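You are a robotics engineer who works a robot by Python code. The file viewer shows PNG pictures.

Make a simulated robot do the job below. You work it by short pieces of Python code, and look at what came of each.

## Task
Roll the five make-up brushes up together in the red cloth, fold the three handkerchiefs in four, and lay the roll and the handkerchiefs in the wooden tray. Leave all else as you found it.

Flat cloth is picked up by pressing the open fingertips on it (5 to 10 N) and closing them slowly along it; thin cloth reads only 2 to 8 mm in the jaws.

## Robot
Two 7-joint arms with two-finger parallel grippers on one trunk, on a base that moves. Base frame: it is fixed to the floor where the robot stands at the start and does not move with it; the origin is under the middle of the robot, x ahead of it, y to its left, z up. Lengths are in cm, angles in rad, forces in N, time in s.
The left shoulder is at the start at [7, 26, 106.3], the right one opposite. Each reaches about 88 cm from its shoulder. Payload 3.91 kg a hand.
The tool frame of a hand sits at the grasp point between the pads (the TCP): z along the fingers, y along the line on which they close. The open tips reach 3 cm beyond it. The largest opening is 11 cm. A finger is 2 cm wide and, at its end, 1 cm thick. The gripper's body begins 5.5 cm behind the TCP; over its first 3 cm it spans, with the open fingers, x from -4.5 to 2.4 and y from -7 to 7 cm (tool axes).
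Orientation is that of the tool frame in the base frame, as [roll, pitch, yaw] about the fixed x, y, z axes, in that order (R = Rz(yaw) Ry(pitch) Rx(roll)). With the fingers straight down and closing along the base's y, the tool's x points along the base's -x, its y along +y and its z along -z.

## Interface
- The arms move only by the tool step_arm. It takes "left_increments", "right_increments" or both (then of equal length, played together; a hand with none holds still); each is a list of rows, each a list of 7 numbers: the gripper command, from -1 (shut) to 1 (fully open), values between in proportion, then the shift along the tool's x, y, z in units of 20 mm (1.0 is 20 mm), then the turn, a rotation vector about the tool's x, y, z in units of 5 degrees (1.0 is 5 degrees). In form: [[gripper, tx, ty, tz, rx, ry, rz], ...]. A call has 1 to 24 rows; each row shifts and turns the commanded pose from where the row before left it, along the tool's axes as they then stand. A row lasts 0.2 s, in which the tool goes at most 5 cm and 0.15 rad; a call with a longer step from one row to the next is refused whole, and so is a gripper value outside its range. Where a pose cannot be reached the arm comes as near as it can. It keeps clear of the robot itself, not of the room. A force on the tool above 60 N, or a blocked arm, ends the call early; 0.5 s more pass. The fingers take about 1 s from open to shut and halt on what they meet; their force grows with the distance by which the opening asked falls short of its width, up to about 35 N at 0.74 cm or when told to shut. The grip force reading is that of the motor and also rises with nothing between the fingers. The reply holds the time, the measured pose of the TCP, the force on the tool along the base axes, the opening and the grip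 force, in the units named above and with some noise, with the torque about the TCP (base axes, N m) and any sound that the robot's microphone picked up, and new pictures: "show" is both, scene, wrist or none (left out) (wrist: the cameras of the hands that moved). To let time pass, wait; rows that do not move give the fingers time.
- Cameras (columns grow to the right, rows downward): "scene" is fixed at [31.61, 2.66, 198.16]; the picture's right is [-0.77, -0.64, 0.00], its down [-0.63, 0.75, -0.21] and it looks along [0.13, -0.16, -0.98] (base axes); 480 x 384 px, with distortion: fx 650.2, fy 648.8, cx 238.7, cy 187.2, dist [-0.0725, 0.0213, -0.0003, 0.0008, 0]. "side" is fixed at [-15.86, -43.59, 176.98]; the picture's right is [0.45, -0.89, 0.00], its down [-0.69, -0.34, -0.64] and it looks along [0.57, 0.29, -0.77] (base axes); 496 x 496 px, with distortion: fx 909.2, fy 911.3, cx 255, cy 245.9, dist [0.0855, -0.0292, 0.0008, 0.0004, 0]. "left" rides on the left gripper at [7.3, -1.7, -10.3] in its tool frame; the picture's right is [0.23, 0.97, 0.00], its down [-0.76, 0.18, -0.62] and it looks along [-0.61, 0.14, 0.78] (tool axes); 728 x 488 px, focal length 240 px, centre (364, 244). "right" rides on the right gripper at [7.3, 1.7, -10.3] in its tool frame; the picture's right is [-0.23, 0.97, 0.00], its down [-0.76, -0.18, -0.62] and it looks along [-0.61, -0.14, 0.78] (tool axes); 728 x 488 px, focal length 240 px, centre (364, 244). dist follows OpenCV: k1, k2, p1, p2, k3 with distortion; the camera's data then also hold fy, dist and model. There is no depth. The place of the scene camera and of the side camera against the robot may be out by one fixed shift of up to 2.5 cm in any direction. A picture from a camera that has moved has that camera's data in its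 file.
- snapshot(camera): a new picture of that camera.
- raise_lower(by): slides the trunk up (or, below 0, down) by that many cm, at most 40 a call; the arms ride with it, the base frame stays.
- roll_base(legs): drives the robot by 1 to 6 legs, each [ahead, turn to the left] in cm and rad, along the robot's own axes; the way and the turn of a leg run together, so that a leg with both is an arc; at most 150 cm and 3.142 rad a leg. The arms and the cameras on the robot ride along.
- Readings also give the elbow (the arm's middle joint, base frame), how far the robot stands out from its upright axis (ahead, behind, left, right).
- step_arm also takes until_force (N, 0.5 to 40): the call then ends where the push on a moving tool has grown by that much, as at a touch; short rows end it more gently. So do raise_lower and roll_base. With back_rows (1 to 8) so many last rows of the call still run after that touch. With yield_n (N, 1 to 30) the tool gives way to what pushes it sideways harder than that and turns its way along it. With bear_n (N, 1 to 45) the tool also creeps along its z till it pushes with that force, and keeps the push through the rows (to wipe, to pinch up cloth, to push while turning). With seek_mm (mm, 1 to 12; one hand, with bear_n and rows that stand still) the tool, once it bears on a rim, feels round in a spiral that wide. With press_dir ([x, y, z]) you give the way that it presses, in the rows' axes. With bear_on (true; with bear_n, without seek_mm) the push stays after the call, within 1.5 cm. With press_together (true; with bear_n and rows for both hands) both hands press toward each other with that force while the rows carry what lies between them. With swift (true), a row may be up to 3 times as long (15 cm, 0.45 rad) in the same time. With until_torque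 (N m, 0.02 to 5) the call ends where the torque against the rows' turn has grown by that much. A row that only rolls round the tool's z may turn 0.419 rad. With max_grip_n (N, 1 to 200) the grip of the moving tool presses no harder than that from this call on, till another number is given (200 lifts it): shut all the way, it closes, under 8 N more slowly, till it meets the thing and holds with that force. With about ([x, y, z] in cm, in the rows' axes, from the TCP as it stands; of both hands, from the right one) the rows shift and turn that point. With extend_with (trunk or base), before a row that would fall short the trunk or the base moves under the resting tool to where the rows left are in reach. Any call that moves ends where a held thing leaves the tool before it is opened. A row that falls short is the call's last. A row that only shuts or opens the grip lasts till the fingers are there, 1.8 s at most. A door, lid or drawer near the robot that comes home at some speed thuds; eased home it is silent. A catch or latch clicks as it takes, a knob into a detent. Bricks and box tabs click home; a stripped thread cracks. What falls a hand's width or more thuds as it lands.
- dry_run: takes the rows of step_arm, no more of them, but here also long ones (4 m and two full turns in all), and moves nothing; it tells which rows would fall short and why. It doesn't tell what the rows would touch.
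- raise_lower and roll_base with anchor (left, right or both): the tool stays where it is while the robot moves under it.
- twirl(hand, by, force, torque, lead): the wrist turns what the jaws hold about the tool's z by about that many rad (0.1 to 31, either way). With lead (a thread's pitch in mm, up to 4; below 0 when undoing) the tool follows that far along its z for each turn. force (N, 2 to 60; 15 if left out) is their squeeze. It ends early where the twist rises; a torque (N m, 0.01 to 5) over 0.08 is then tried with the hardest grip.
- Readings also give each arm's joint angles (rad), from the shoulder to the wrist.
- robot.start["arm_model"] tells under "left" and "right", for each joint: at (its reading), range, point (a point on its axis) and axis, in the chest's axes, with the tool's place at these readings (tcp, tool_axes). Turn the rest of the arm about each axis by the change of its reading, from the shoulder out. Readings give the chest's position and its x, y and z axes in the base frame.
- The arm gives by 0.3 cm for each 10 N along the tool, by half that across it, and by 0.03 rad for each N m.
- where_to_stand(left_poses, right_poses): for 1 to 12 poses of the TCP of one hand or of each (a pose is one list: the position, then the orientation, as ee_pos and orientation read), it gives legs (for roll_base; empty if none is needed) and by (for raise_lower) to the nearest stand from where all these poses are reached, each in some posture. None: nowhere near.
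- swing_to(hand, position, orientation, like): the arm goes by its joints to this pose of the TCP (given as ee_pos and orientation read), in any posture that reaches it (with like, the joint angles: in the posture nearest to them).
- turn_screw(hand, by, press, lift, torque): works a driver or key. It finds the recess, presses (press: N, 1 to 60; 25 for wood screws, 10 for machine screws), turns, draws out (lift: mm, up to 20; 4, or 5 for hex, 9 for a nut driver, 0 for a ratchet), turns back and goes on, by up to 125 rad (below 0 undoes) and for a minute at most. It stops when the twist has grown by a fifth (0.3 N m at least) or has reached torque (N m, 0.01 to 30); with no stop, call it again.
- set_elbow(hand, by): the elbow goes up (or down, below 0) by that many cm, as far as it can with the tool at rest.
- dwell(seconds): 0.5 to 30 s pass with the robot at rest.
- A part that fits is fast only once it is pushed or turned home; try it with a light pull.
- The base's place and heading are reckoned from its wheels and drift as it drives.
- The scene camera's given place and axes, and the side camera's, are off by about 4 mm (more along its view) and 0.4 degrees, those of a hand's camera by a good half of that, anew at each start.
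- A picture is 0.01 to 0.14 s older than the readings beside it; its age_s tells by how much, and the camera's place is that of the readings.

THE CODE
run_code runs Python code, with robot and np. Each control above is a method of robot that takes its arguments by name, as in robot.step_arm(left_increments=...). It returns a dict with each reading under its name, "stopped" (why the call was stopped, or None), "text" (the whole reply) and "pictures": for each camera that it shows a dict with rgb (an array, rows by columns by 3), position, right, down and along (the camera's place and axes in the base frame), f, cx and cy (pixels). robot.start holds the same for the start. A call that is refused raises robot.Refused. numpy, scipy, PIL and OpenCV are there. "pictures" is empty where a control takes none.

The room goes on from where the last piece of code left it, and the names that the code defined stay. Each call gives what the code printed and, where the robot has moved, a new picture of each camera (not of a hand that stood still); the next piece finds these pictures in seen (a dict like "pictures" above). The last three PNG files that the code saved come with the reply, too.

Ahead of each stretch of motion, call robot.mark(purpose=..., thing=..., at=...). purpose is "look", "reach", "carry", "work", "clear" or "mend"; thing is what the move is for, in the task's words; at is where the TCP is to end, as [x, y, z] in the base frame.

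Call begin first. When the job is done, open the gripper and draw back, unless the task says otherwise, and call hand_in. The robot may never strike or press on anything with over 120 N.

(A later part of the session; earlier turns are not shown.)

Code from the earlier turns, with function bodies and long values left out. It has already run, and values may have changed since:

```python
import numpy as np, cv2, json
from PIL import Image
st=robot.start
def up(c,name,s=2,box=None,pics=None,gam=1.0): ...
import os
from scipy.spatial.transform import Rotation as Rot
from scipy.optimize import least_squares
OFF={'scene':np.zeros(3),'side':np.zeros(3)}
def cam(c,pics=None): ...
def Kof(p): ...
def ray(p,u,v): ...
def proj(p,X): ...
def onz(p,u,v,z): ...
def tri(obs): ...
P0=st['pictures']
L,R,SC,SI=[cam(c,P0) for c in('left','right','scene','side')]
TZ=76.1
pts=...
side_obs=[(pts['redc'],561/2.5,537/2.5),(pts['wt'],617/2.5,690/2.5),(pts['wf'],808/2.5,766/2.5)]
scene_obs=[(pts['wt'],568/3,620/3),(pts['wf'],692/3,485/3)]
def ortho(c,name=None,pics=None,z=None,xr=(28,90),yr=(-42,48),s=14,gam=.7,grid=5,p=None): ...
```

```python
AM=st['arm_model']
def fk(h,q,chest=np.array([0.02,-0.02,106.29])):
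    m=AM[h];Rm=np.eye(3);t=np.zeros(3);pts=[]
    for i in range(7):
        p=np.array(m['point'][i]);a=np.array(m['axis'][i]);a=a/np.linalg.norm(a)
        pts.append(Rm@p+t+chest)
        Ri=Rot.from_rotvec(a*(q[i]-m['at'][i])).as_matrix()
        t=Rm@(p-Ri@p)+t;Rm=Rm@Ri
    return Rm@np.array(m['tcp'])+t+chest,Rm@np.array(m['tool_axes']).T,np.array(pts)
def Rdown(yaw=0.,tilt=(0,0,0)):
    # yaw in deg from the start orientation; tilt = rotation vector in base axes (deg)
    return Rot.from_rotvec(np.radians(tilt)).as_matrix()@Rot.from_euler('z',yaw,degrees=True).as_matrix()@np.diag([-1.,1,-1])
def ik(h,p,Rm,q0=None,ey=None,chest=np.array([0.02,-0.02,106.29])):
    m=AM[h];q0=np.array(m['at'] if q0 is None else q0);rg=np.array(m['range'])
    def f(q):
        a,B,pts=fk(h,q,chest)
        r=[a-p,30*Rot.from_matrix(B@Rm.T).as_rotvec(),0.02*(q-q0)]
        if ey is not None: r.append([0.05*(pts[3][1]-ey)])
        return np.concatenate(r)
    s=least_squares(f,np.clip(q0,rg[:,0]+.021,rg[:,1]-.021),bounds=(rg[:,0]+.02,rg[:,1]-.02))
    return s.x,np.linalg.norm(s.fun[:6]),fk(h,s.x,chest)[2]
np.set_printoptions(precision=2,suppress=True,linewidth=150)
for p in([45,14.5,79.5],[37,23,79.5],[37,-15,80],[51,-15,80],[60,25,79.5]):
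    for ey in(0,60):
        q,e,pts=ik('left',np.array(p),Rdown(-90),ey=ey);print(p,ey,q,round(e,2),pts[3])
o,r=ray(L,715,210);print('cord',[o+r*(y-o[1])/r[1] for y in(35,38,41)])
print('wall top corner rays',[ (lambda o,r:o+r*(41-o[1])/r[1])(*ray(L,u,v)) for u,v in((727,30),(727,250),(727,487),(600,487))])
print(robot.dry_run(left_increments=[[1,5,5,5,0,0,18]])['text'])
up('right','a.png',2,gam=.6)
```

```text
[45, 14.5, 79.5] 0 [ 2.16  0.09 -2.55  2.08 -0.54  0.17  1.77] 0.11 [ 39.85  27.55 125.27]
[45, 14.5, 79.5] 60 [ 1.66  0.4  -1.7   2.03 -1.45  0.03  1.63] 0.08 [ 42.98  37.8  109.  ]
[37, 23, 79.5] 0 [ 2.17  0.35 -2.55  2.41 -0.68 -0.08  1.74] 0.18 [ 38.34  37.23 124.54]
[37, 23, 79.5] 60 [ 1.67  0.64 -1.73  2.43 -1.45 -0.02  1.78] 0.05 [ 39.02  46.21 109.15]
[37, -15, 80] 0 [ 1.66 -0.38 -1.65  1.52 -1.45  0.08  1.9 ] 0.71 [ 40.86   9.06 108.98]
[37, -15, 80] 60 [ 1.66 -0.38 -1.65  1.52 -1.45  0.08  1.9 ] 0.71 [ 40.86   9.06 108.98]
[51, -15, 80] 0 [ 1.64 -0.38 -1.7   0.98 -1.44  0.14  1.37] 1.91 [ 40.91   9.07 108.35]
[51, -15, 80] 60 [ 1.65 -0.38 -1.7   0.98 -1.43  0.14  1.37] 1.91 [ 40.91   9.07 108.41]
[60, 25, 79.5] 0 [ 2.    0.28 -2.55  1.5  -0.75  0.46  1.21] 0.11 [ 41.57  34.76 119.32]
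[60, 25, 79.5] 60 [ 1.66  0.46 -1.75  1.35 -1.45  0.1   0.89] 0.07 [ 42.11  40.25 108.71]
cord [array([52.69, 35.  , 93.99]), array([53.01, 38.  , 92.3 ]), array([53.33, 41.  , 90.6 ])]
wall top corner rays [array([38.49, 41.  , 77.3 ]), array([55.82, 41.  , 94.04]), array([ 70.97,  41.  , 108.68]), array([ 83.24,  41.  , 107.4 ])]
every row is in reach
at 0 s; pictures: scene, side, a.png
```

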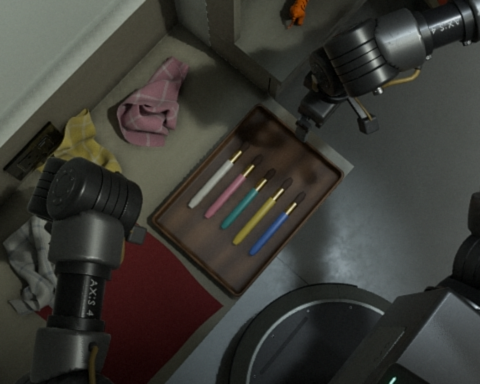

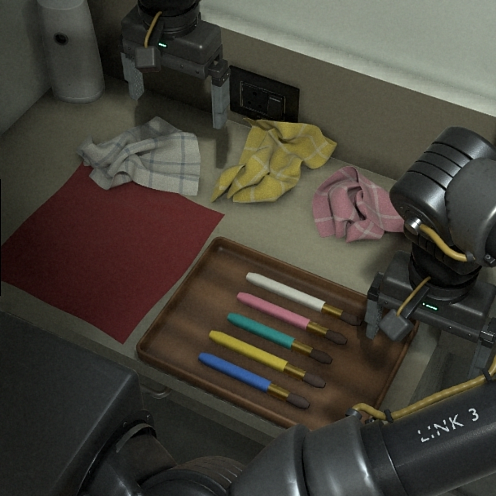

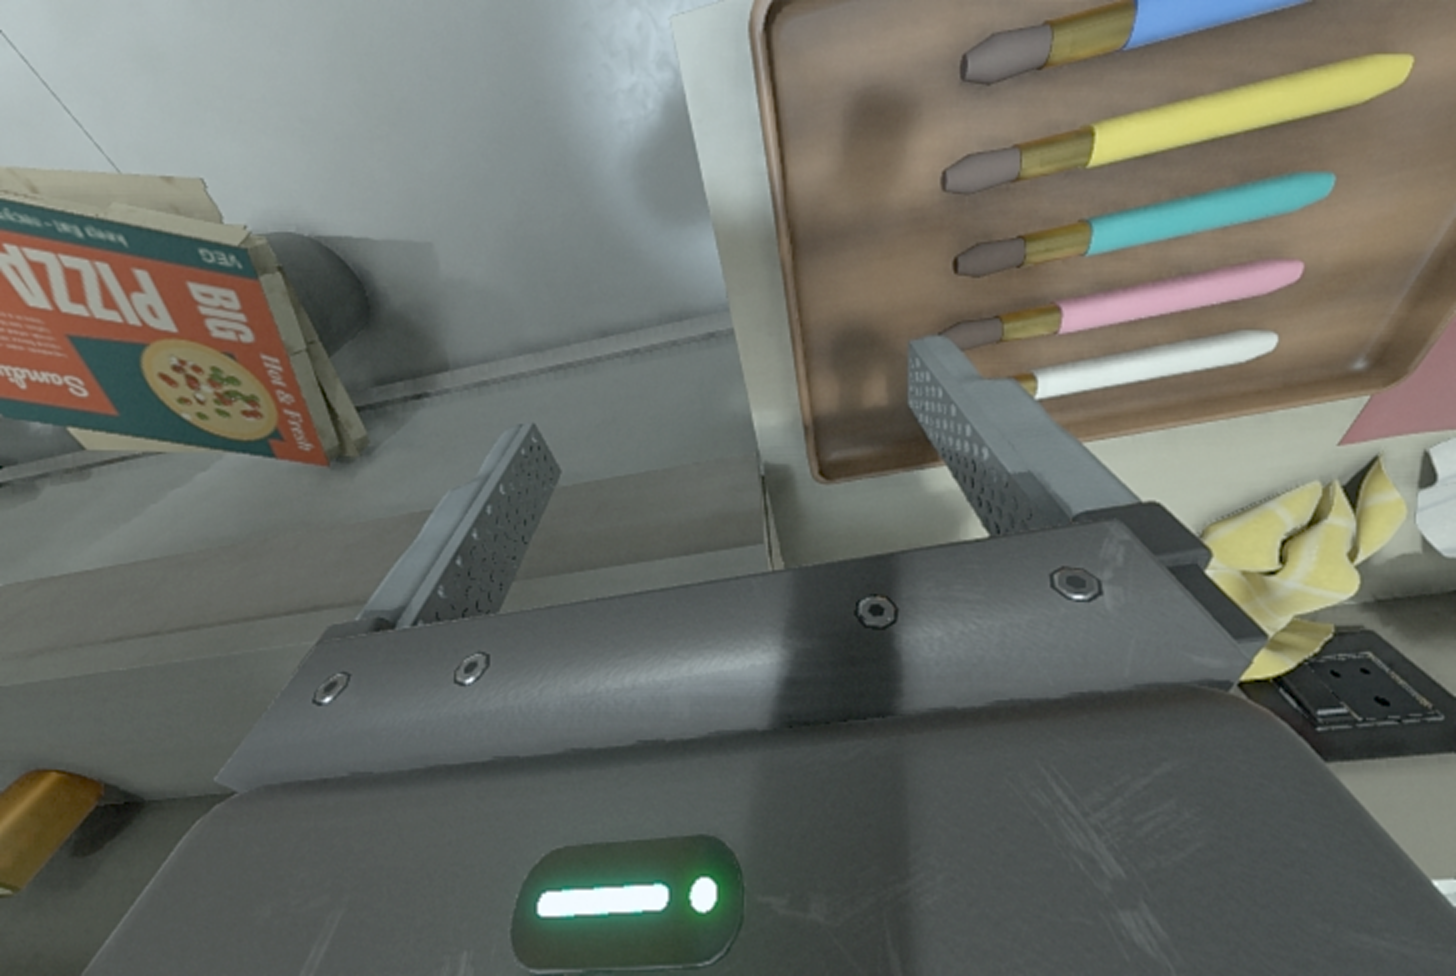

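```python
def sols(h,p,Rm,chest,n=12,seed=0):
    rs=np.random.RandomState(seed);rg=np.array(AM[h]['range']);out=[]
    s=1 if h=='left' else -1
    for q0 in([2.1,0.1,-2.4,1.8,-0.7,0.3,1.5],[0.6,0.1,-0.3,1.5,-0.3,1.4,0],[0.6,0.1,-0.3,1.5,-0.3,-1.4,0]):
        best=None
        for j7 in(-2,0,2):
            q0=np.array(q0);q0[6]=j7
            q,e,pts=ik(h,np.array(p,float),Rm,q0=q0,ey=s*15,chest=chest)
            if e<0.4 and(best is None or s*pts[3][1]<s*best[1][1]): best=(q,pts[3])
        out.append(best)
    return out
for dz in(-10,0,12,24,34):
    ch=np.array([0,0,106.3+dz])
    for p in([38,23,79.5],[58,23,79.5],[45,-13,79.5]):
        o=sols('left',p,Rdown(-90),ch)
        print(dz,p,[None if b is None else (b[0].round(1).tolist(),b[1].round(0).tolist()) for b in o])
```

```text
-10 [38, 23, 79.5] [([2.5, 0.4, -2.5, 2.4, -0.6, 0.2, 1.7], [31.0, 38.0, 123.0]), ([2.5, 0.4, -2.5, 2.4, -0.6, 0.2, 1.7], [31.0, 38.0, 123.0]), None]
-10 [58, 23, 79.5] [([2.2, 0.3, -2.5, 1.6, -0.8, 0.6, 1.3], [38.0, 34.0, 117.0]), ([2.2, 0.3, -2.5, 1.6, -0.8, 0.6, 1.3], [38.0, 34.0, 117.0]), None]
-10 [45, -13, 79.5] [([1.9, -0.3, -1.7, 1.3, -1.4, 0.4, 1.6], [40.0, 10.0, 108.0]), ([1.9, -0.3, -1.7, 1.3, -1.4, 0.4, 1.6], [40.0, 10.0, 108.0]), None]
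0 [38, 23, 79.5] [([2.2, 0.4, -2.5, 2.4, -0.7, -0.1, 1.7], [38.0, 38.0, 124.0]), ([2.2, 0.4, -2.5, 2.4, -0.7, -0.1, 1.7], [38.0, 38.0, 124.0]), None]
0 [58, 23, 79.5] [([2.0, 0.3, -2.5, 1.6, -0.7, 0.4, 1.3], [41.0, 34.0, 120.0]), ([2.0, 0.3, -2.5, 1.6, -0.7, 0.4, 1.3], [41.0, 34.0, 120.0]), None]
0 [45, -13, 79.5] [([1.7, -0.3, -1.7, 1.3, -1.4, 0.1, 1.6], [41.0, 10.0, 109.0]), ([1.7, -0.3, -1.7, 1.3, -1.4, 0.1, 1.6], [41.0, 10.0, 109.0]), None]
12 [38, 23, 79.5] [([1.8, 0.4, -2.5, 2.2, -0.7, -0.3, 1.6], [43.0, 38.0, 124.0]), ([1.8, 0.4, -2.5, 2.2, -0.7, -0.3, 1.6], [43.0, 38.0, 124.0]), None]
12 [58, 23, 79.5] [([1.8, 0.2, -2.5, 1.5, -0.7, 0.3, 1.3], [44.0, 33.0, 123.0]), ([1.8, 0.2, -2.5, 1.5, -0.7, 0.3, 1.3], [44.0, 33.0, 123.0]), ([1.3, 0.4, -1.5, 1.3, -1.4, -0.2, 0.8], [42.0, 39.0, 110.0])]
12 [45, -13, 79.5] [([1.3, -0.4, -1.7, 1.0, -1.4, -0.2, 1.4], [40.0, 10.0, 110.0]), ([1.3, -0.4, -1.7, 1.0, -1.4, -0.2, 1.4], [40.0, 10.0, 110.0]), ([0.5, -0.4, -0.9, 1.3, 0.6, -2.0, -1.1], [26.0, 10.0, 90.0])]
24 [38, 23, 79.5] [([1.5, 0.3, -2.5, 1.9, -0.6, -0.4, 1.4], [43.0, 37.0, 125.0]), ([1.5, 0.3, -2.5, 1.9, -0.6, -0.4, 1.4], [43.0, 37.0, 125.0]), ([0.0, -0.3, 0.5, 1.9, -1.0, -1.9, -1.1], [11.0, 15.0, 94.0])]
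24 [58, 23, 79.5] [([1.5, 0.2, -2.5, 1.2, -0.6, 0.2, 1.2], [44.0, 31.0, 124.0]), ([0.7, -0.2, 0.2, 0.8, 1.4, -1.3, -3.0], [34.0, 17.0, 105.0]), ([0.7, -0.2, 0.2, 0.8, 1.4, -1.3, -3.0], [34.0, 17.0, 105.0])]
24 [45, -13, 79.5] [None, None, None]
34 [38, 23, 79.5] [([1.2, 0.3, -2.5, 1.6, -0.5, -0.3, 1.3], [41.0, 35.0, 126.0]), ([0.1, -0.2, -0.0, 1.4, 1.4, -1.3, -3.0], [14.0, 17.0, 104.0]), ([0.1, -0.2, -0.0, 1.4, 1.4, -1.3, -3.0], [14.0, 17.0, 104.0])]
34 [58, 23, 79.5] [([1.0, -0.1, -2.0, 0.1, -0.9, 0.3, 0.3], [38.0, 21.0, 118.0]), ([1.0, -0.1, -2.0, 0.1, -0.9, 0.3, 0.3], [38.0, 21.0, 118.0]), ([0.7, -0.2, 0.5, 0.5, 0.8, -0.9, -2.5], [34.0, 19.0, 115.0])]
34 [45, -13, 79.5] [None, None, None]
at 0 s; pictures: none, as the robot has not moved
```

```python
from scipy.interpolate import PchipInterpolator
from scipy.spatial.transform import Slerp
LAST=dict(st)
def meas(h,r=None):
    r=r or LAST
    return np.array(r[h+'_ee_pos'],float),Rot.from_euler('xyz',r[h+'_orientation']).as_matrix()
GR={'left':1.,'right':1.}
def g_of(w): return float(np.clip(2*w/11-1,-1,1))
def upd(r):
    for k,v in r.items():
        if k!='pictures': LAST[k]=v
    return r
def plan(h,wps,start=None,smooth=True):
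    # wps: (pos, R or None, width or None, rows)
    p0,R0=start or meas(h); P=[p0];Rs=[R0];G=[GR[h]];T=[0]
    for p,Rm,w,n in wps:
        P.append(np.array(P[-1] if p is None else p,float));Rs.append(Rs[-1] if Rm is None else Rm);G.append(G[-1] if w is None else g_of(w));T.append(T[-1]+n)
    T=np.array(T,float);ts=np.arange(1,T[-1]+1)
    P=np.array(P)
    if smooth:
        pp=PchipInterpolator(np.r_[-1,T,T[-1]+1],np.vstack([P[0],P,P[-1]]))(ts) if len(T)>2 else None
        if pp is None:
            u=ts/T[-1];u=0.5*u+0.5*(3*u*u-2*u**3);pp=P[0]+np.outer(u,P[1]-P[0])
    else: pp=np.array([np.interp(ts,T,P[:,i]) for i in range(3)]).T
    rr=Slerp(T,Rot.from_matrix(np.array(Rs)))(ts).as_matrix()
    gg=np.interp(ts,T,G)
    return rows_from(p0,R0,pp,rr,gg)
def rows_from(p0,R0,pp,rr,gg):
    rows=[];p,Rm=p0,R0
    for a,B,g in zip(pp,rr,gg):
        t=Rm.T@(a-p)/2;r=np.degrees(Rot.from_matrix(Rm.T@B).as_rotvec())/5
        rows.append([float(g),*map(float,t),*map(float,r)]);p,Rm=a,B
    return rows
def brief(hs=('left','right')):
    for h in hs:
        print(h,'pos',np.array(LAST[h+'_ee_pos']),'F',np.array(LAST[h+'_force']),'w',LAST[h+'_width'],'gf',LAST[h+'_finger_force'],'elb',np.array(LAST[h+'_elbow']),'q',np.array(LAST[h+'_joint angles']))
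def play(left=None,right=None,quiet=False,**kw):
    n=max(len(left or []),len(right or []))
    for rows,h in((left,'left'),(right,'right')):
        if rows:
            while len(rows)<n: rows.append([rows[-1][0],0,0,0,0,0,0])
            a=np.array(rows);assert np.linalg.norm(a[:,1:4],axis=1).max()<=2.5,('step',h,np.linalg.norm(a[:,1:4],axis=1).max())
            assert np.linalg.norm(a[:,4:],axis=1).max()<=1.715,('turn',h,np.linalg.norm(a[:,4:],axis=1).max())
    for i in range(0,n,24):
        a={}
        if left: a['left_increments']=left[i:i+24];GR['left']=a['left_increments'][-1][0]
        if right: a['right_increments']=right[i:i+24];GR['right']=a['right_increments'][-1][0]
        r=upd(robot.step_arm(**a,**kw))
        if r['stopped']: print('STOPPED:',r['stopped']);break
    if not quiet: brief([h for h,x in(('left',left),('right',right)) if x])
    return r
def dry(left=None,right=None):
    n=max(len(left or []),len(right or []));a={}
    for rows,h in((left,'left'),(right,'right')):
        if rows:
            rows=list(rows)
            while len(rows)<n: rows.append([rows[-1][0],0,0,0,0,0,0])
            a[h+'_increments']=rows[:24]
    t=robot.dry_run(**a)['text'];print('dry:',t);return t
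def handcam(h,p,Rm):
    s=1 if h=='left' else -1
    return dict(position=p+Rm@np.array([7.3,-1.7*s,-10.3]),right=Rm@np.array([.2276*s,.9737,0]),down=Rm@np.array([-.7622,.1777*s,-.6225]),along=Rm@np.array([-.6061,.1421*s,.7827]),f=239.5,cx=364,cy=244)
W=np.array([[x,38,z] for x in(25,40,60) for z in(105,135)])
for yaw,t in((45,50),(45,65),(90,60),(90,75),(60,60),(30,55)):
    Rm=Rdown(yaw,(t,0,0));p=np.array([40,-34,110])+19*Rm[:,2]
    print(yaw,t,p,proj(handcam('right',p,Rm),W).round(0).tolist())
```

```text
45 50 [ 40.   -19.45  97.79] [[577.0, 159.0], [726.0, 267.0], [514.0, 213.0], [631.0, 311.0], [454.0, 264.0], [542.0, 352.0]]
45 65 [ 40.   -16.78 101.97] [[504.0, 104.0], [617.0, 192.0], [453.0, 163.0], [550.0, 241.0], [403.0, 221.0], [485.0, 288.0]]
90 60 [ 40.   -17.55 100.5 ] [[444.0, 216.0], [459.0, 318.0], [389.0, 227.0], [408.0, 325.0], [322.0, 239.0], [344.0, 333.0]]
90 75 [ 40.   -15.65 105.08] [[435.0, 144.0], [446.0, 251.0], [376.0, 157.0], [396.0, 259.0], [303.0, 174.0], [333.0, 270.0]]
60 60 [ 40.   -17.55 100.5 ] [[502.0, 164.0], [577.0, 266.0], [446.0, 202.0], [514.0, 294.0], [388.0, 243.0], [447.0, 324.0]]
30 55 [ 40.   -18.44  99.1 ] [[581.0, 81.0], [799.0, 150.0], [525.0, 159.0], [686.0, 231.0], [474.0, 230.0], [593.0, 298.0]]
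at 0 s; pictures: none, as the robot has not moved
```

```python
Rm=Rdown(45,(68,0,0));p=np.array([39,-34,108])+19*Rm[:,2]
rows=plan('right',[(p,Rm,3.4,12)])
t=dry(right=rows)
if 'every row' in t:
    robot.mark(purpose='look',thing='wall beside the red cloth (room for the left elbow)',at=p.tolist())
    r=play(right=rows,show='wrist');PL=r['pictures']
    up('right','a.png',2,pics=PL,gam=.6)
```

```text
dry: every row is in reach
right pos [ 38.98 -16.37 100.86] F [1. 0. 0.] w 3.4 gf 0.0 elb [ 22.9 -60.1 111.6] q [ 1.94  1.19 -1.86  2.35 -0.31  0.44  2.33]
at 3 s; pictures: scene, right, side, a.png
```

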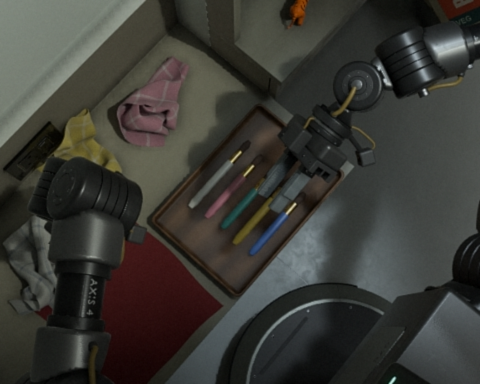

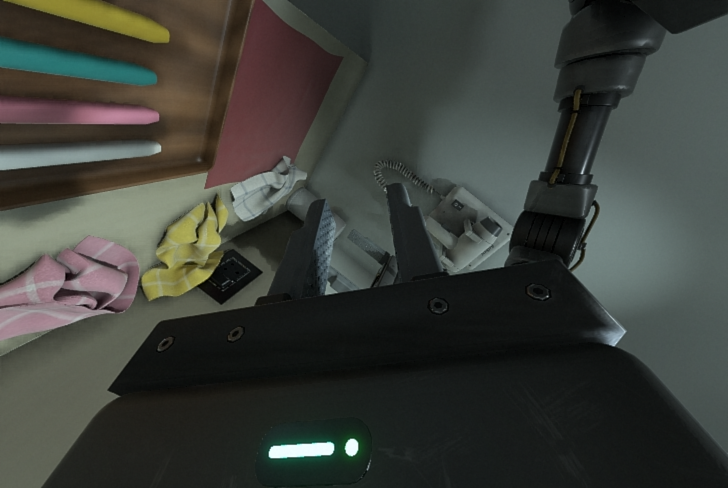

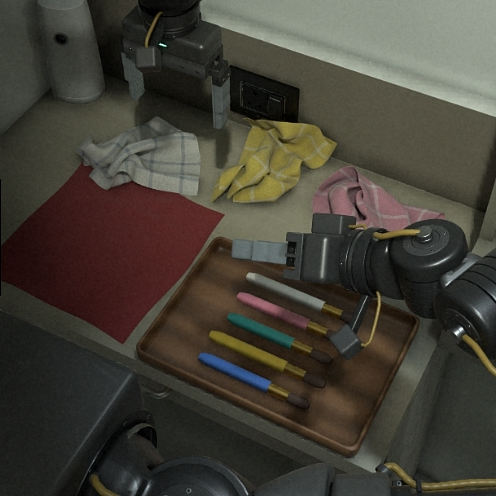

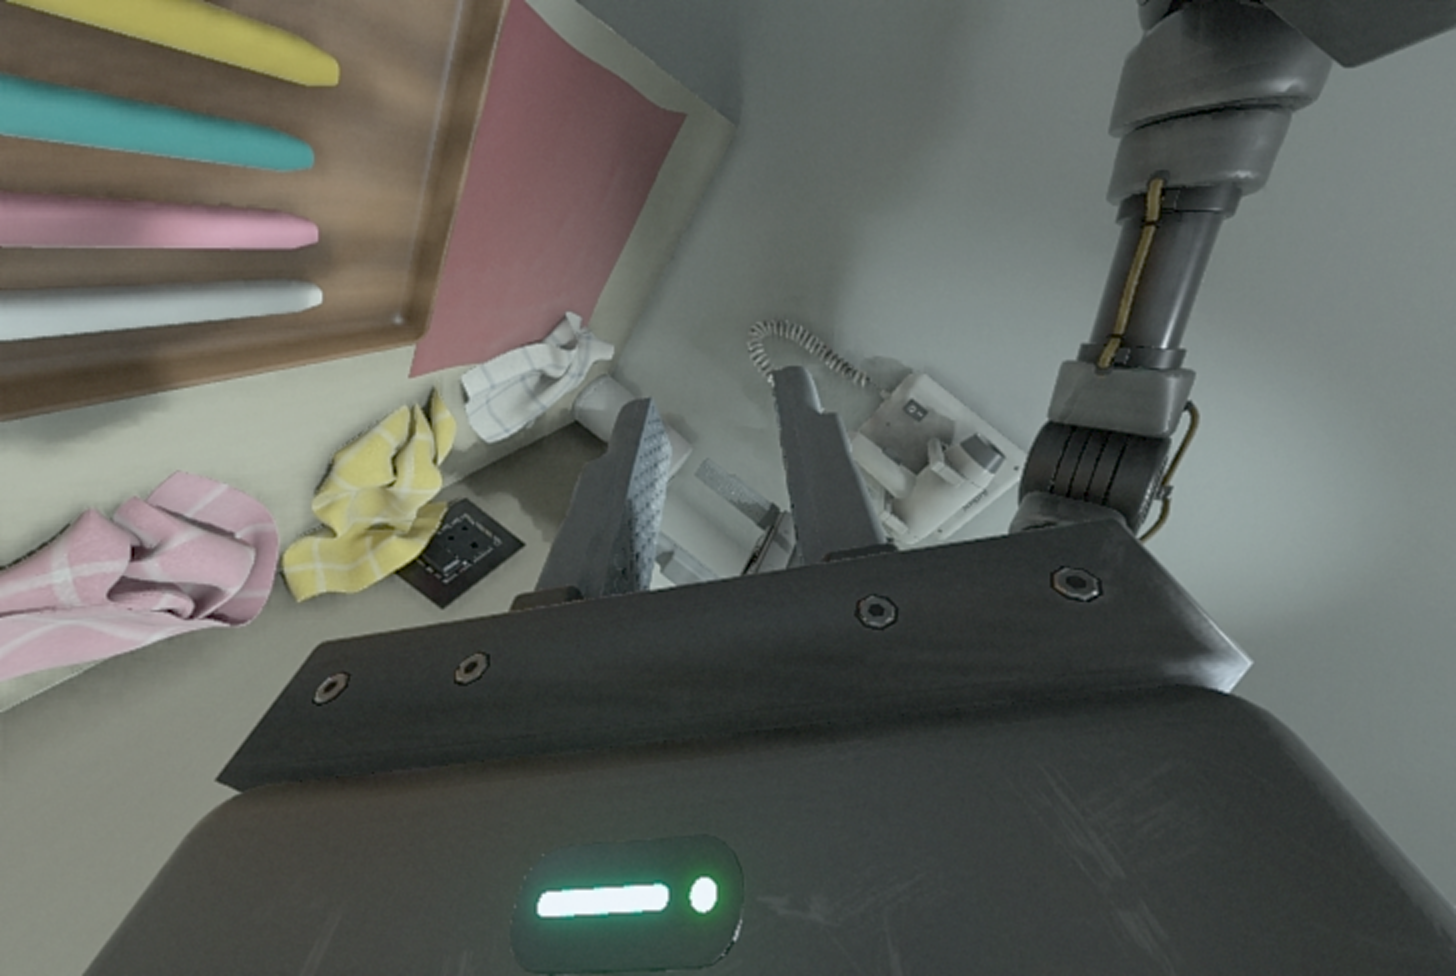

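```python
c=cam('right',PL)
def wallmap(c,y,s=10):
    xs=np.arange(10,90,1/s);zs=np.arange(150,70,-1/s);X,Z=np.meshgrid(xs,zs)
    uv=proj(c,np.c_[X.ravel(),np.full(X.size,y),Z.ravel()]).reshape(*X.shape,2).astype(np.float32)
    im=cv2.remap(c['rgb'],uv[...,0],uv[...,1],cv2.INTER_CUBIC);im=(255*(im/255.)**.6).astype(np.uint8)
    for x in range(10,90,10): cv2.line(im,((x-10)*s,0),((x-10)*s,im.shape[0]),(0,200,200),1);cv2.putText(im,str(x),((x-10)*s+2,12),0,.45,(255,255,0),1)
    for z in range(80,150,10): cv2.line(im,(0,(150-z)*s),(im.shape[1],(150-z)*s),(0,200,200),1);cv2.putText(im,str(z),(2,(150-z)*s-2),0,.45,(255,255,0),1)
    return im
Image.fromarray(wallmap(c,41)).save('a.png')
up('right','b.png',6,box=(360,140,560,290),pics=PL,gam=.6)
ortho('right','c.png',PL,z=77.7,xr=(30,60),yr=(-32,30),s=22)
print(c['position'])
print('wall foot',onz(c,737/2,125/2,TZ),'red near-left',onz(c,686/2,114/2,TZ))
```

```text
[ 32.67 -27.35 101.05]
wall foot [33.93 39.15 76.1 ] red near-left [35.59 25.92 76.1 ]
at 3 s; pictures: a.png, b.png, c.png
```

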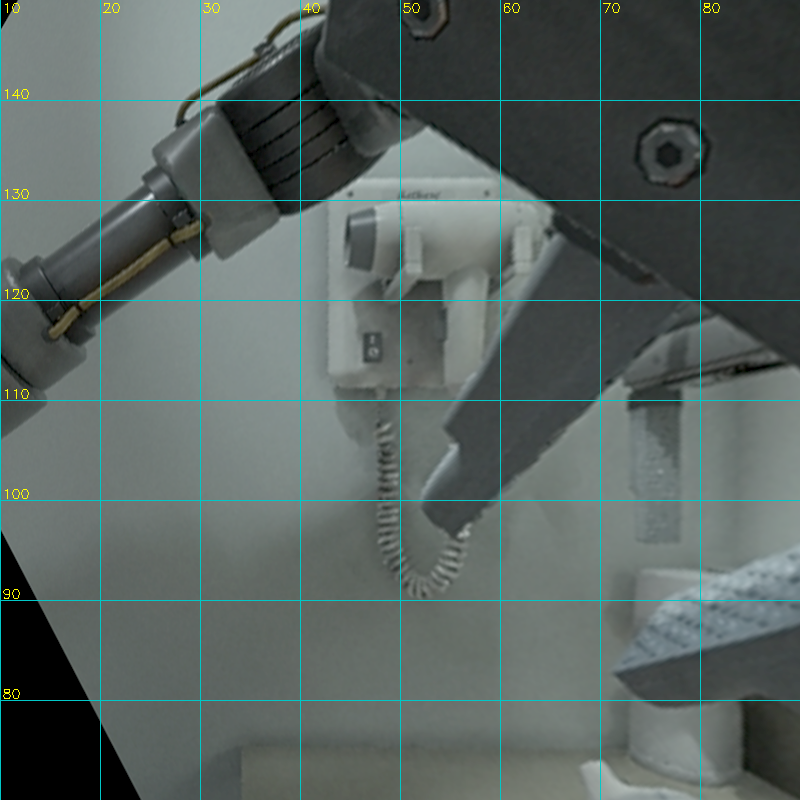

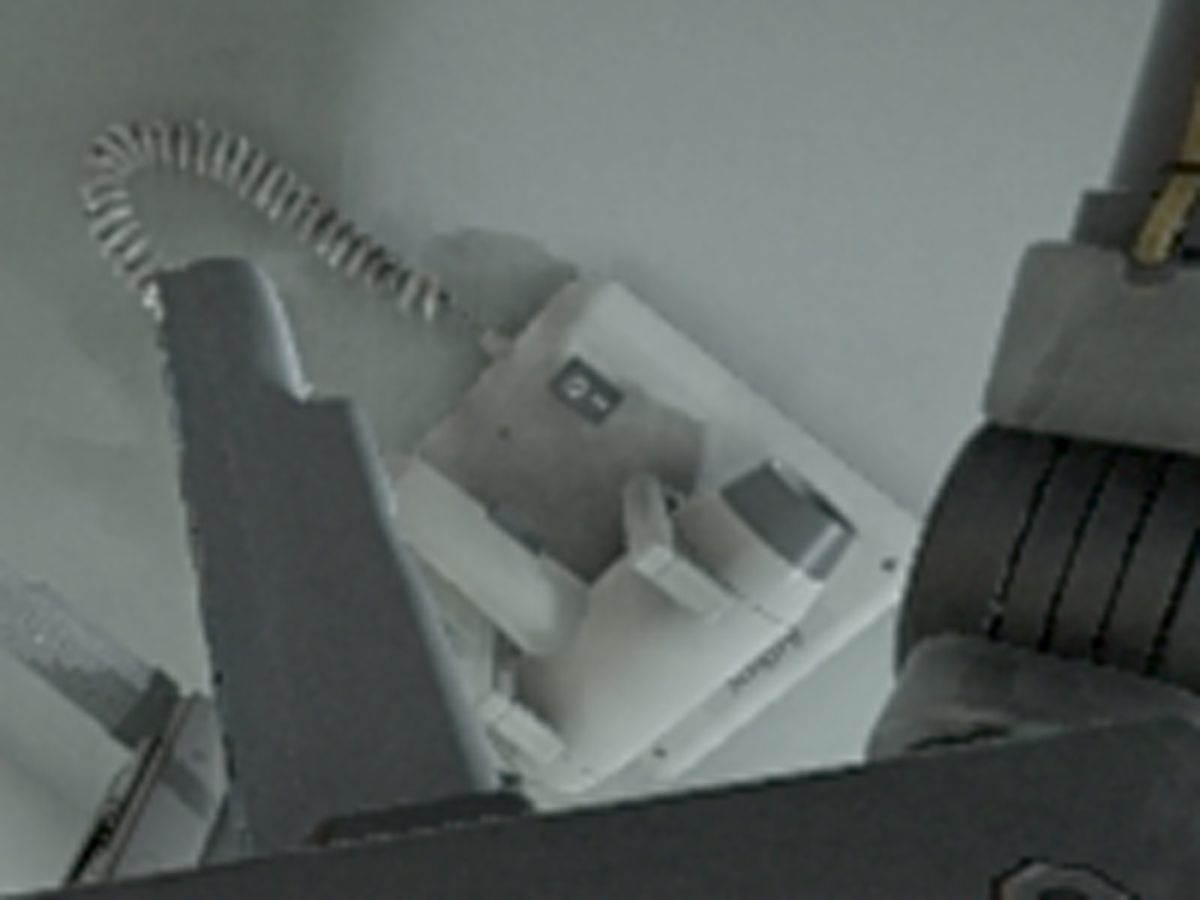

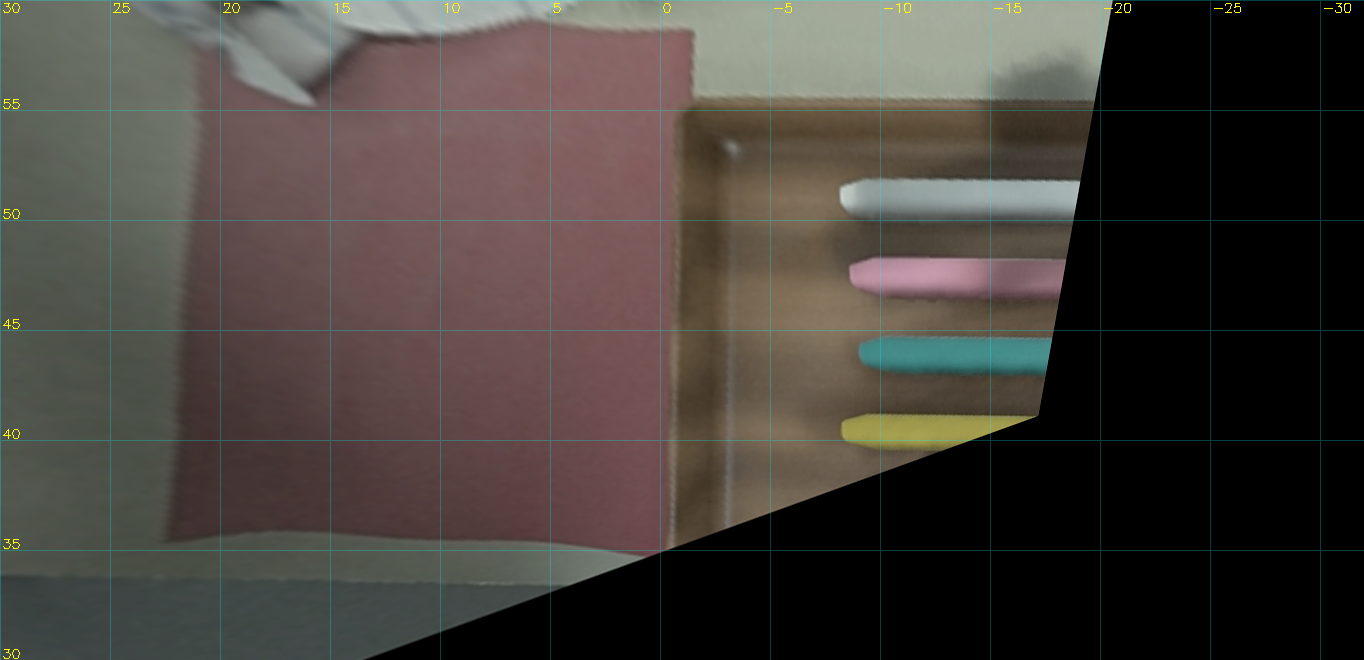

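```python
def chest(): return np.array(LAST['chest position'],float)
def jac(h,q,ch):
    a,B,pts=fk(h,q,ch);m=AM[h];Rm=np.eye(3);J=np.zeros((6,7))
    for i in range(7):
        ax=np.array(m['axis'][i]);ax=ax/np.linalg.norm(ax);w=Rm@ax
        J[:3,i]=np.cross(w,a-pts[i])/100;J[3:,i]=w
        Rm=Rm@Rot.from_rotvec(ax*(q[i]-m['at'][i])).as_matrix()
    return a,B,pts,J
def simq(h,rows,q0=None,ch=None,W=None):
    q=np.array(LAST[h+'_joint angles'] if q0 is None else q0,float);ch=chest() if ch is None else ch
    rg=np.array(AM[h]['range']);p,Rm,_=fk(h,q,ch);out=[]
    for row in rows:
        for k in range(3):
            p=p+Rm@(np.array(row[1:4])*2/3) if k==0 and False else p
        p1=p+Rm@(np.array(row[1:4])*2);R1=Rm@Rot.from_rotvec(np.radians(np.array(row[4:])*5)).as_matrix()
        for u in(.33,.66,1,1):
            pt=p+(p1-p)*u;Rt=Rm@Rot.from_rotvec(np.radians(np.array(row[4:])*5*u)).as_matrix()
            a,B,pts,J=jac(h,q,ch);e=np.r_[(pt-a)/100,Rot.from_matrix(Rt@B.T).as_rotvec()]
            w=np.ones(7) if W is None else np.array(W,float)
            for it in range(3):
                dq=w*(J.T@np.linalg.solve((J*w)@J.T+1e-6*np.eye(6),e))
                bad=((q+dq<rg[:,0]+.02)|(q+dq>rg[:,1]-.02))&(w>1e-5)
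                if not bad.any():break
                w[bad]=1e-6
            q=np.clip(q+dq,rg[:,0],rg[:,1])
        p,Rm=p1,R1;a,B,pts=fk(h,q,ch);out.append((q.copy(),pts,np.linalg.norm(a-p)))
    return out
o=simq('right',rows,q0=st['right_joint angles']);print(o[-1][0],o[-1][1][3],LAST['right_joint angles'],LAST['right_elbow'])
o=simq('right',rows,q0=st['right_joint angles'],W=[.3,.3,1,1,1,1,1]);print(o[-1][0],o[-1][1][3])
print(chest())
a=ortho('right',None,P0,z=77.75,xr=(32,57),yr=(-33,2),s=24,grid=1)
b=ortho('scene',None,P0,z=77.75,xr=(32,57),yr=(-33,2),s=24,grid=1)
Image.fromarray(np.vstack([a,b])).save('a.png')
```

```text
[ 1.91  1.19 -1.82  2.35 -0.33  0.45  2.32] [ 22.98 -60.12 111.23] [1.941, 1.194, -1.859, 2.349, -0.309, 0.443, 2.325] [22.9, -60.1, 111.6]
[ 2.06  1.17 -2.03  2.35 -0.24  0.45  2.32] [ 22.8  -59.84 113.3 ]
[  0.02  -0.02 106.33]
at 3 s; pictures: a.png
```

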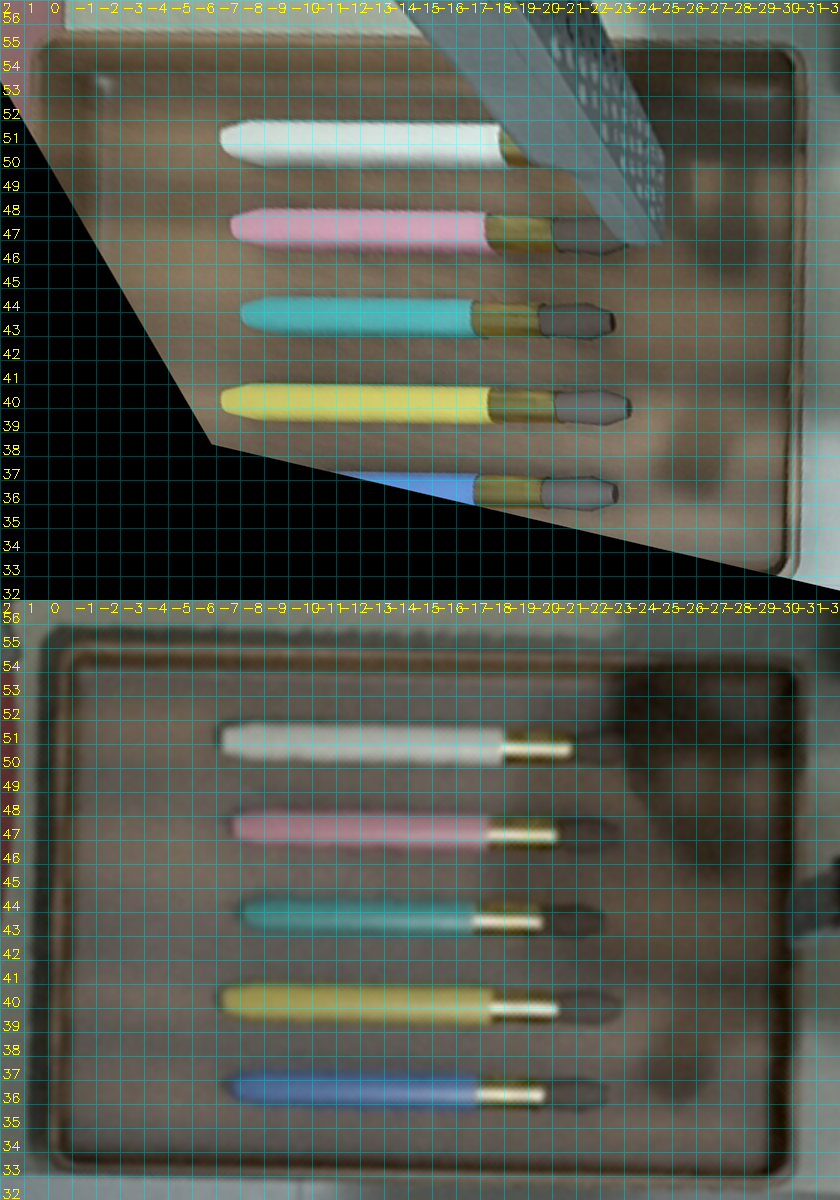

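```python
def clear_left(pts):
    # least gap of the left arm's links (radius 6) to the wall and to the dryer
    S=np.vstack([np.linspace(pts[2],pts[3],8),np.linspace(pts[3],pts[4],6),pts[5:]])
    wall=(40.5-S[:,1]).min()-6
    lo=np.array([42,29.5,110]);hi=np.array([63,41,132])
    d=np.linalg.norm(np.maximum(0,np.maximum(lo-S,S-hi)),axis=1).min()-6
    return wall,d
def check(h,rows,q0=None,ch=None,verb=True):
    o=simq(h,rows,q0,ch)
    if verb:
        s=f"{h}: end elbow {o[-1][1][3]} q {o[-1][0]} err {max(x[2] for x in o):.2f}"
        if h=='left': s+=' gaps wall/dryer '+str(np.array([clear_left(x[1]) for x in o]).min(0))
        print(s)
    return o
RB=Rdown(89.4)
rr=plan('right',[([47.4,-15.3,85.5],RB,9.7,14)])
rl=plan('left',[([60,7,107],Rdown(-90),5,14)])
check('right',rr);check('left',rl)
t=dry(rl,rr)
if 'every row' in t:
    robot.mark(purpose='reach',thing='make-up brushes (white, pink, teal)',at=[47.4,-15.3,80.1])
    r=play(rl,rr,show='wrist');PA=r['pictures']
    ortho('right','a.png',PA,z=77.7,xr=(32,57),yr=(-33,2),s=30,grid=1)
```

```text
right: end elbow [ 39.81 -35.33 123.04] q [ 2.09  0.32 -2.15  2.   -1.01  0.29  1.63] err 0.00
left: end elbow [ 33.93  18.35 131.98] q [ 2.4  -0.16 -2.53  1.13 -0.86  1.17  1.31] err 0.00 gaps wall/dryer [8.85 2.5 ]
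dry: every row is in reach
left pos [ 59.96   7.11 107.04] F [ 0.1 -0.1 -0.2] w 5.05 gf 0.0 elb [ 34.   18.3 131.8] q [ 2.4  -0.16 -2.52  1.12 -0.89  1.18  1.29]
right pos [ 47.45 -15.19  85.52] F [-0.1  0.  -0.3] w 9.74 gf 0.0 elb [ 39.8 -35.1 123.2] q [ 2.09  0.31 -2.16  2.   -1.    0.29  1.64]
at 6 s; pictures: scene, right, left, side, a.png
```

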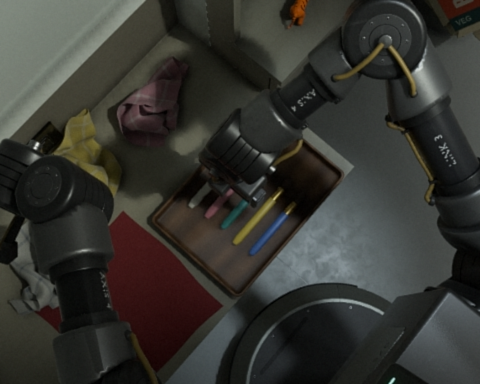

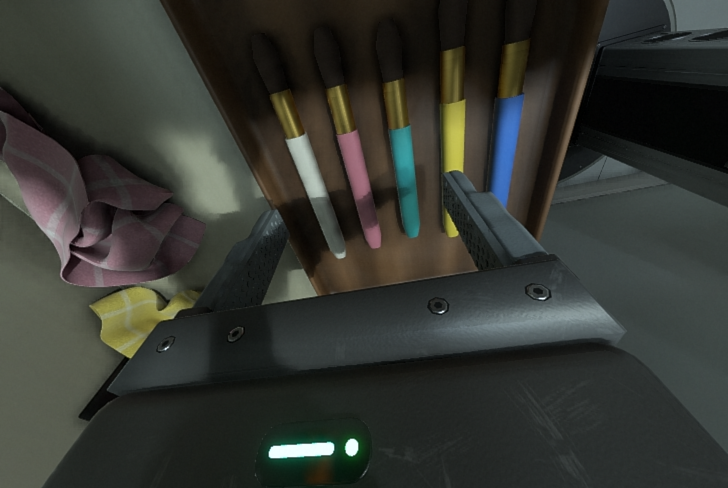

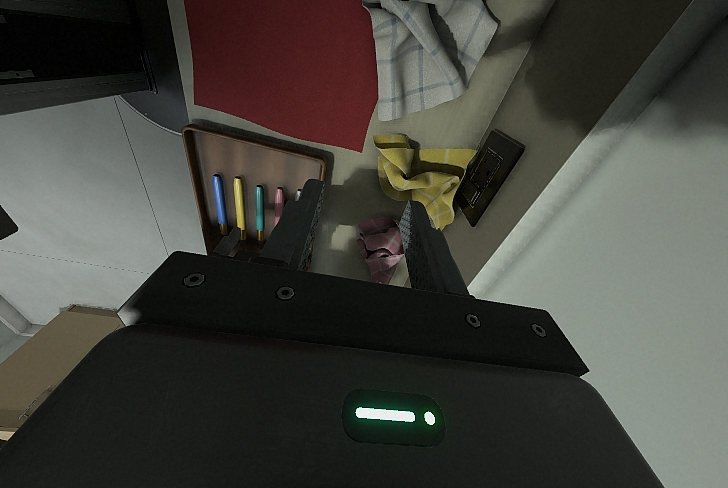

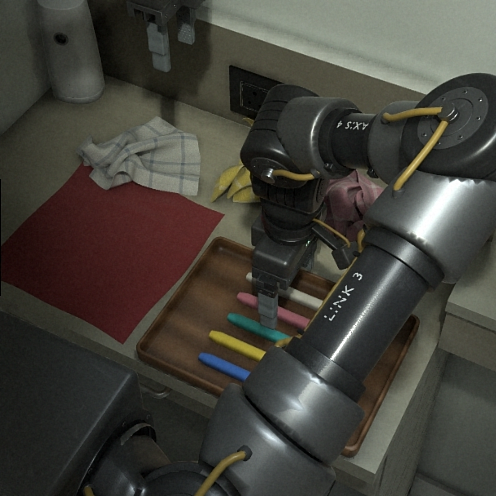

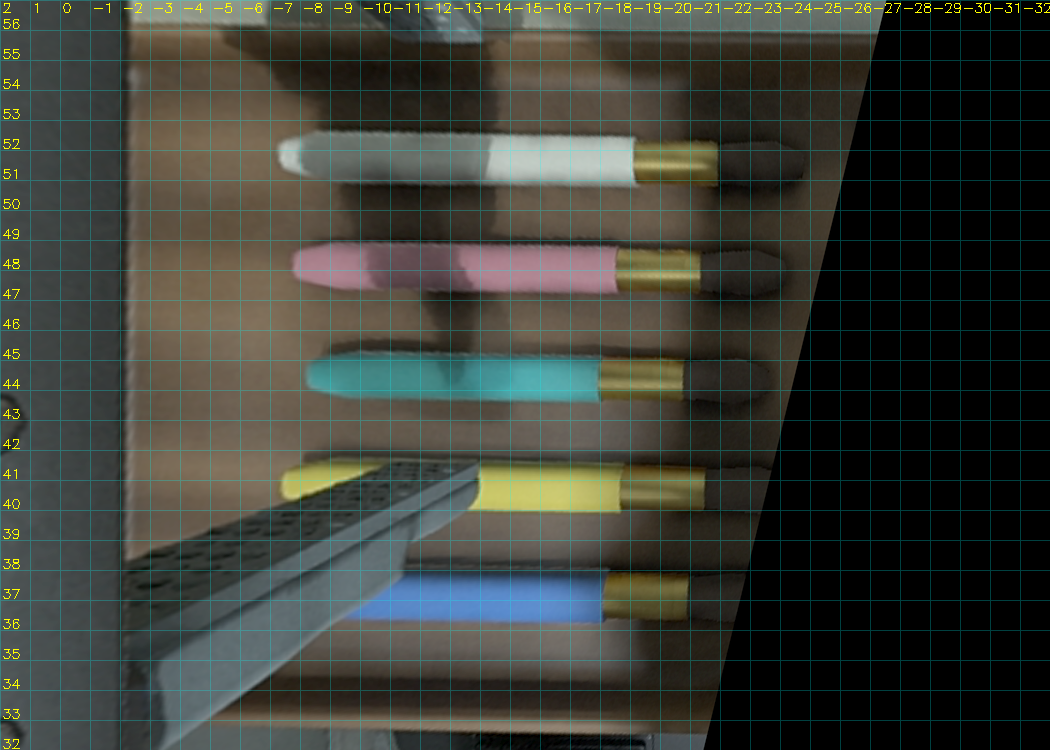

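```python
def tips(h,r=None):
    r=r or LAST;p,Rm=meas(h,r);w=r[h+'_width']/2
    return np.array([p+Rm@np.array([x,s*y,3]) for s in(-1,1) for x,y in((1,w),(-1,w),(1,w+1))])
def draw(c,X,box,s,name=None,gam=.6):
    im=c['rgb'][box[1]:box[3],box[0]:box[2]];im=(255*(im/255.)**gam).astype(np.uint8)
    im=cv2.resize(im,None,fx=s,fy=s,interpolation=cv2.INTER_CUBIC)
    if X is not None:
      for u,v in proj(c,X): cv2.circle(im,(int((u-box[0]+.5)*s),int((v-box[1]+.5)*s)),3,(255,0,0),-1)
    if name: Image.fromarray(im).save(name)
    return im
RA=dict(LAST)
draw(cam('right',PA),tips('right'),(230,80,540,280),5,'a.png')
draw(cam('left',PA),tips('left'),(170,60,480,270),5,'b.png')
draw(cam('right',P0),tips('right',st),(230,80,540,280),5,'c.png')
```

```text
at 6 s; pictures: a.png, b.png, c.png
```

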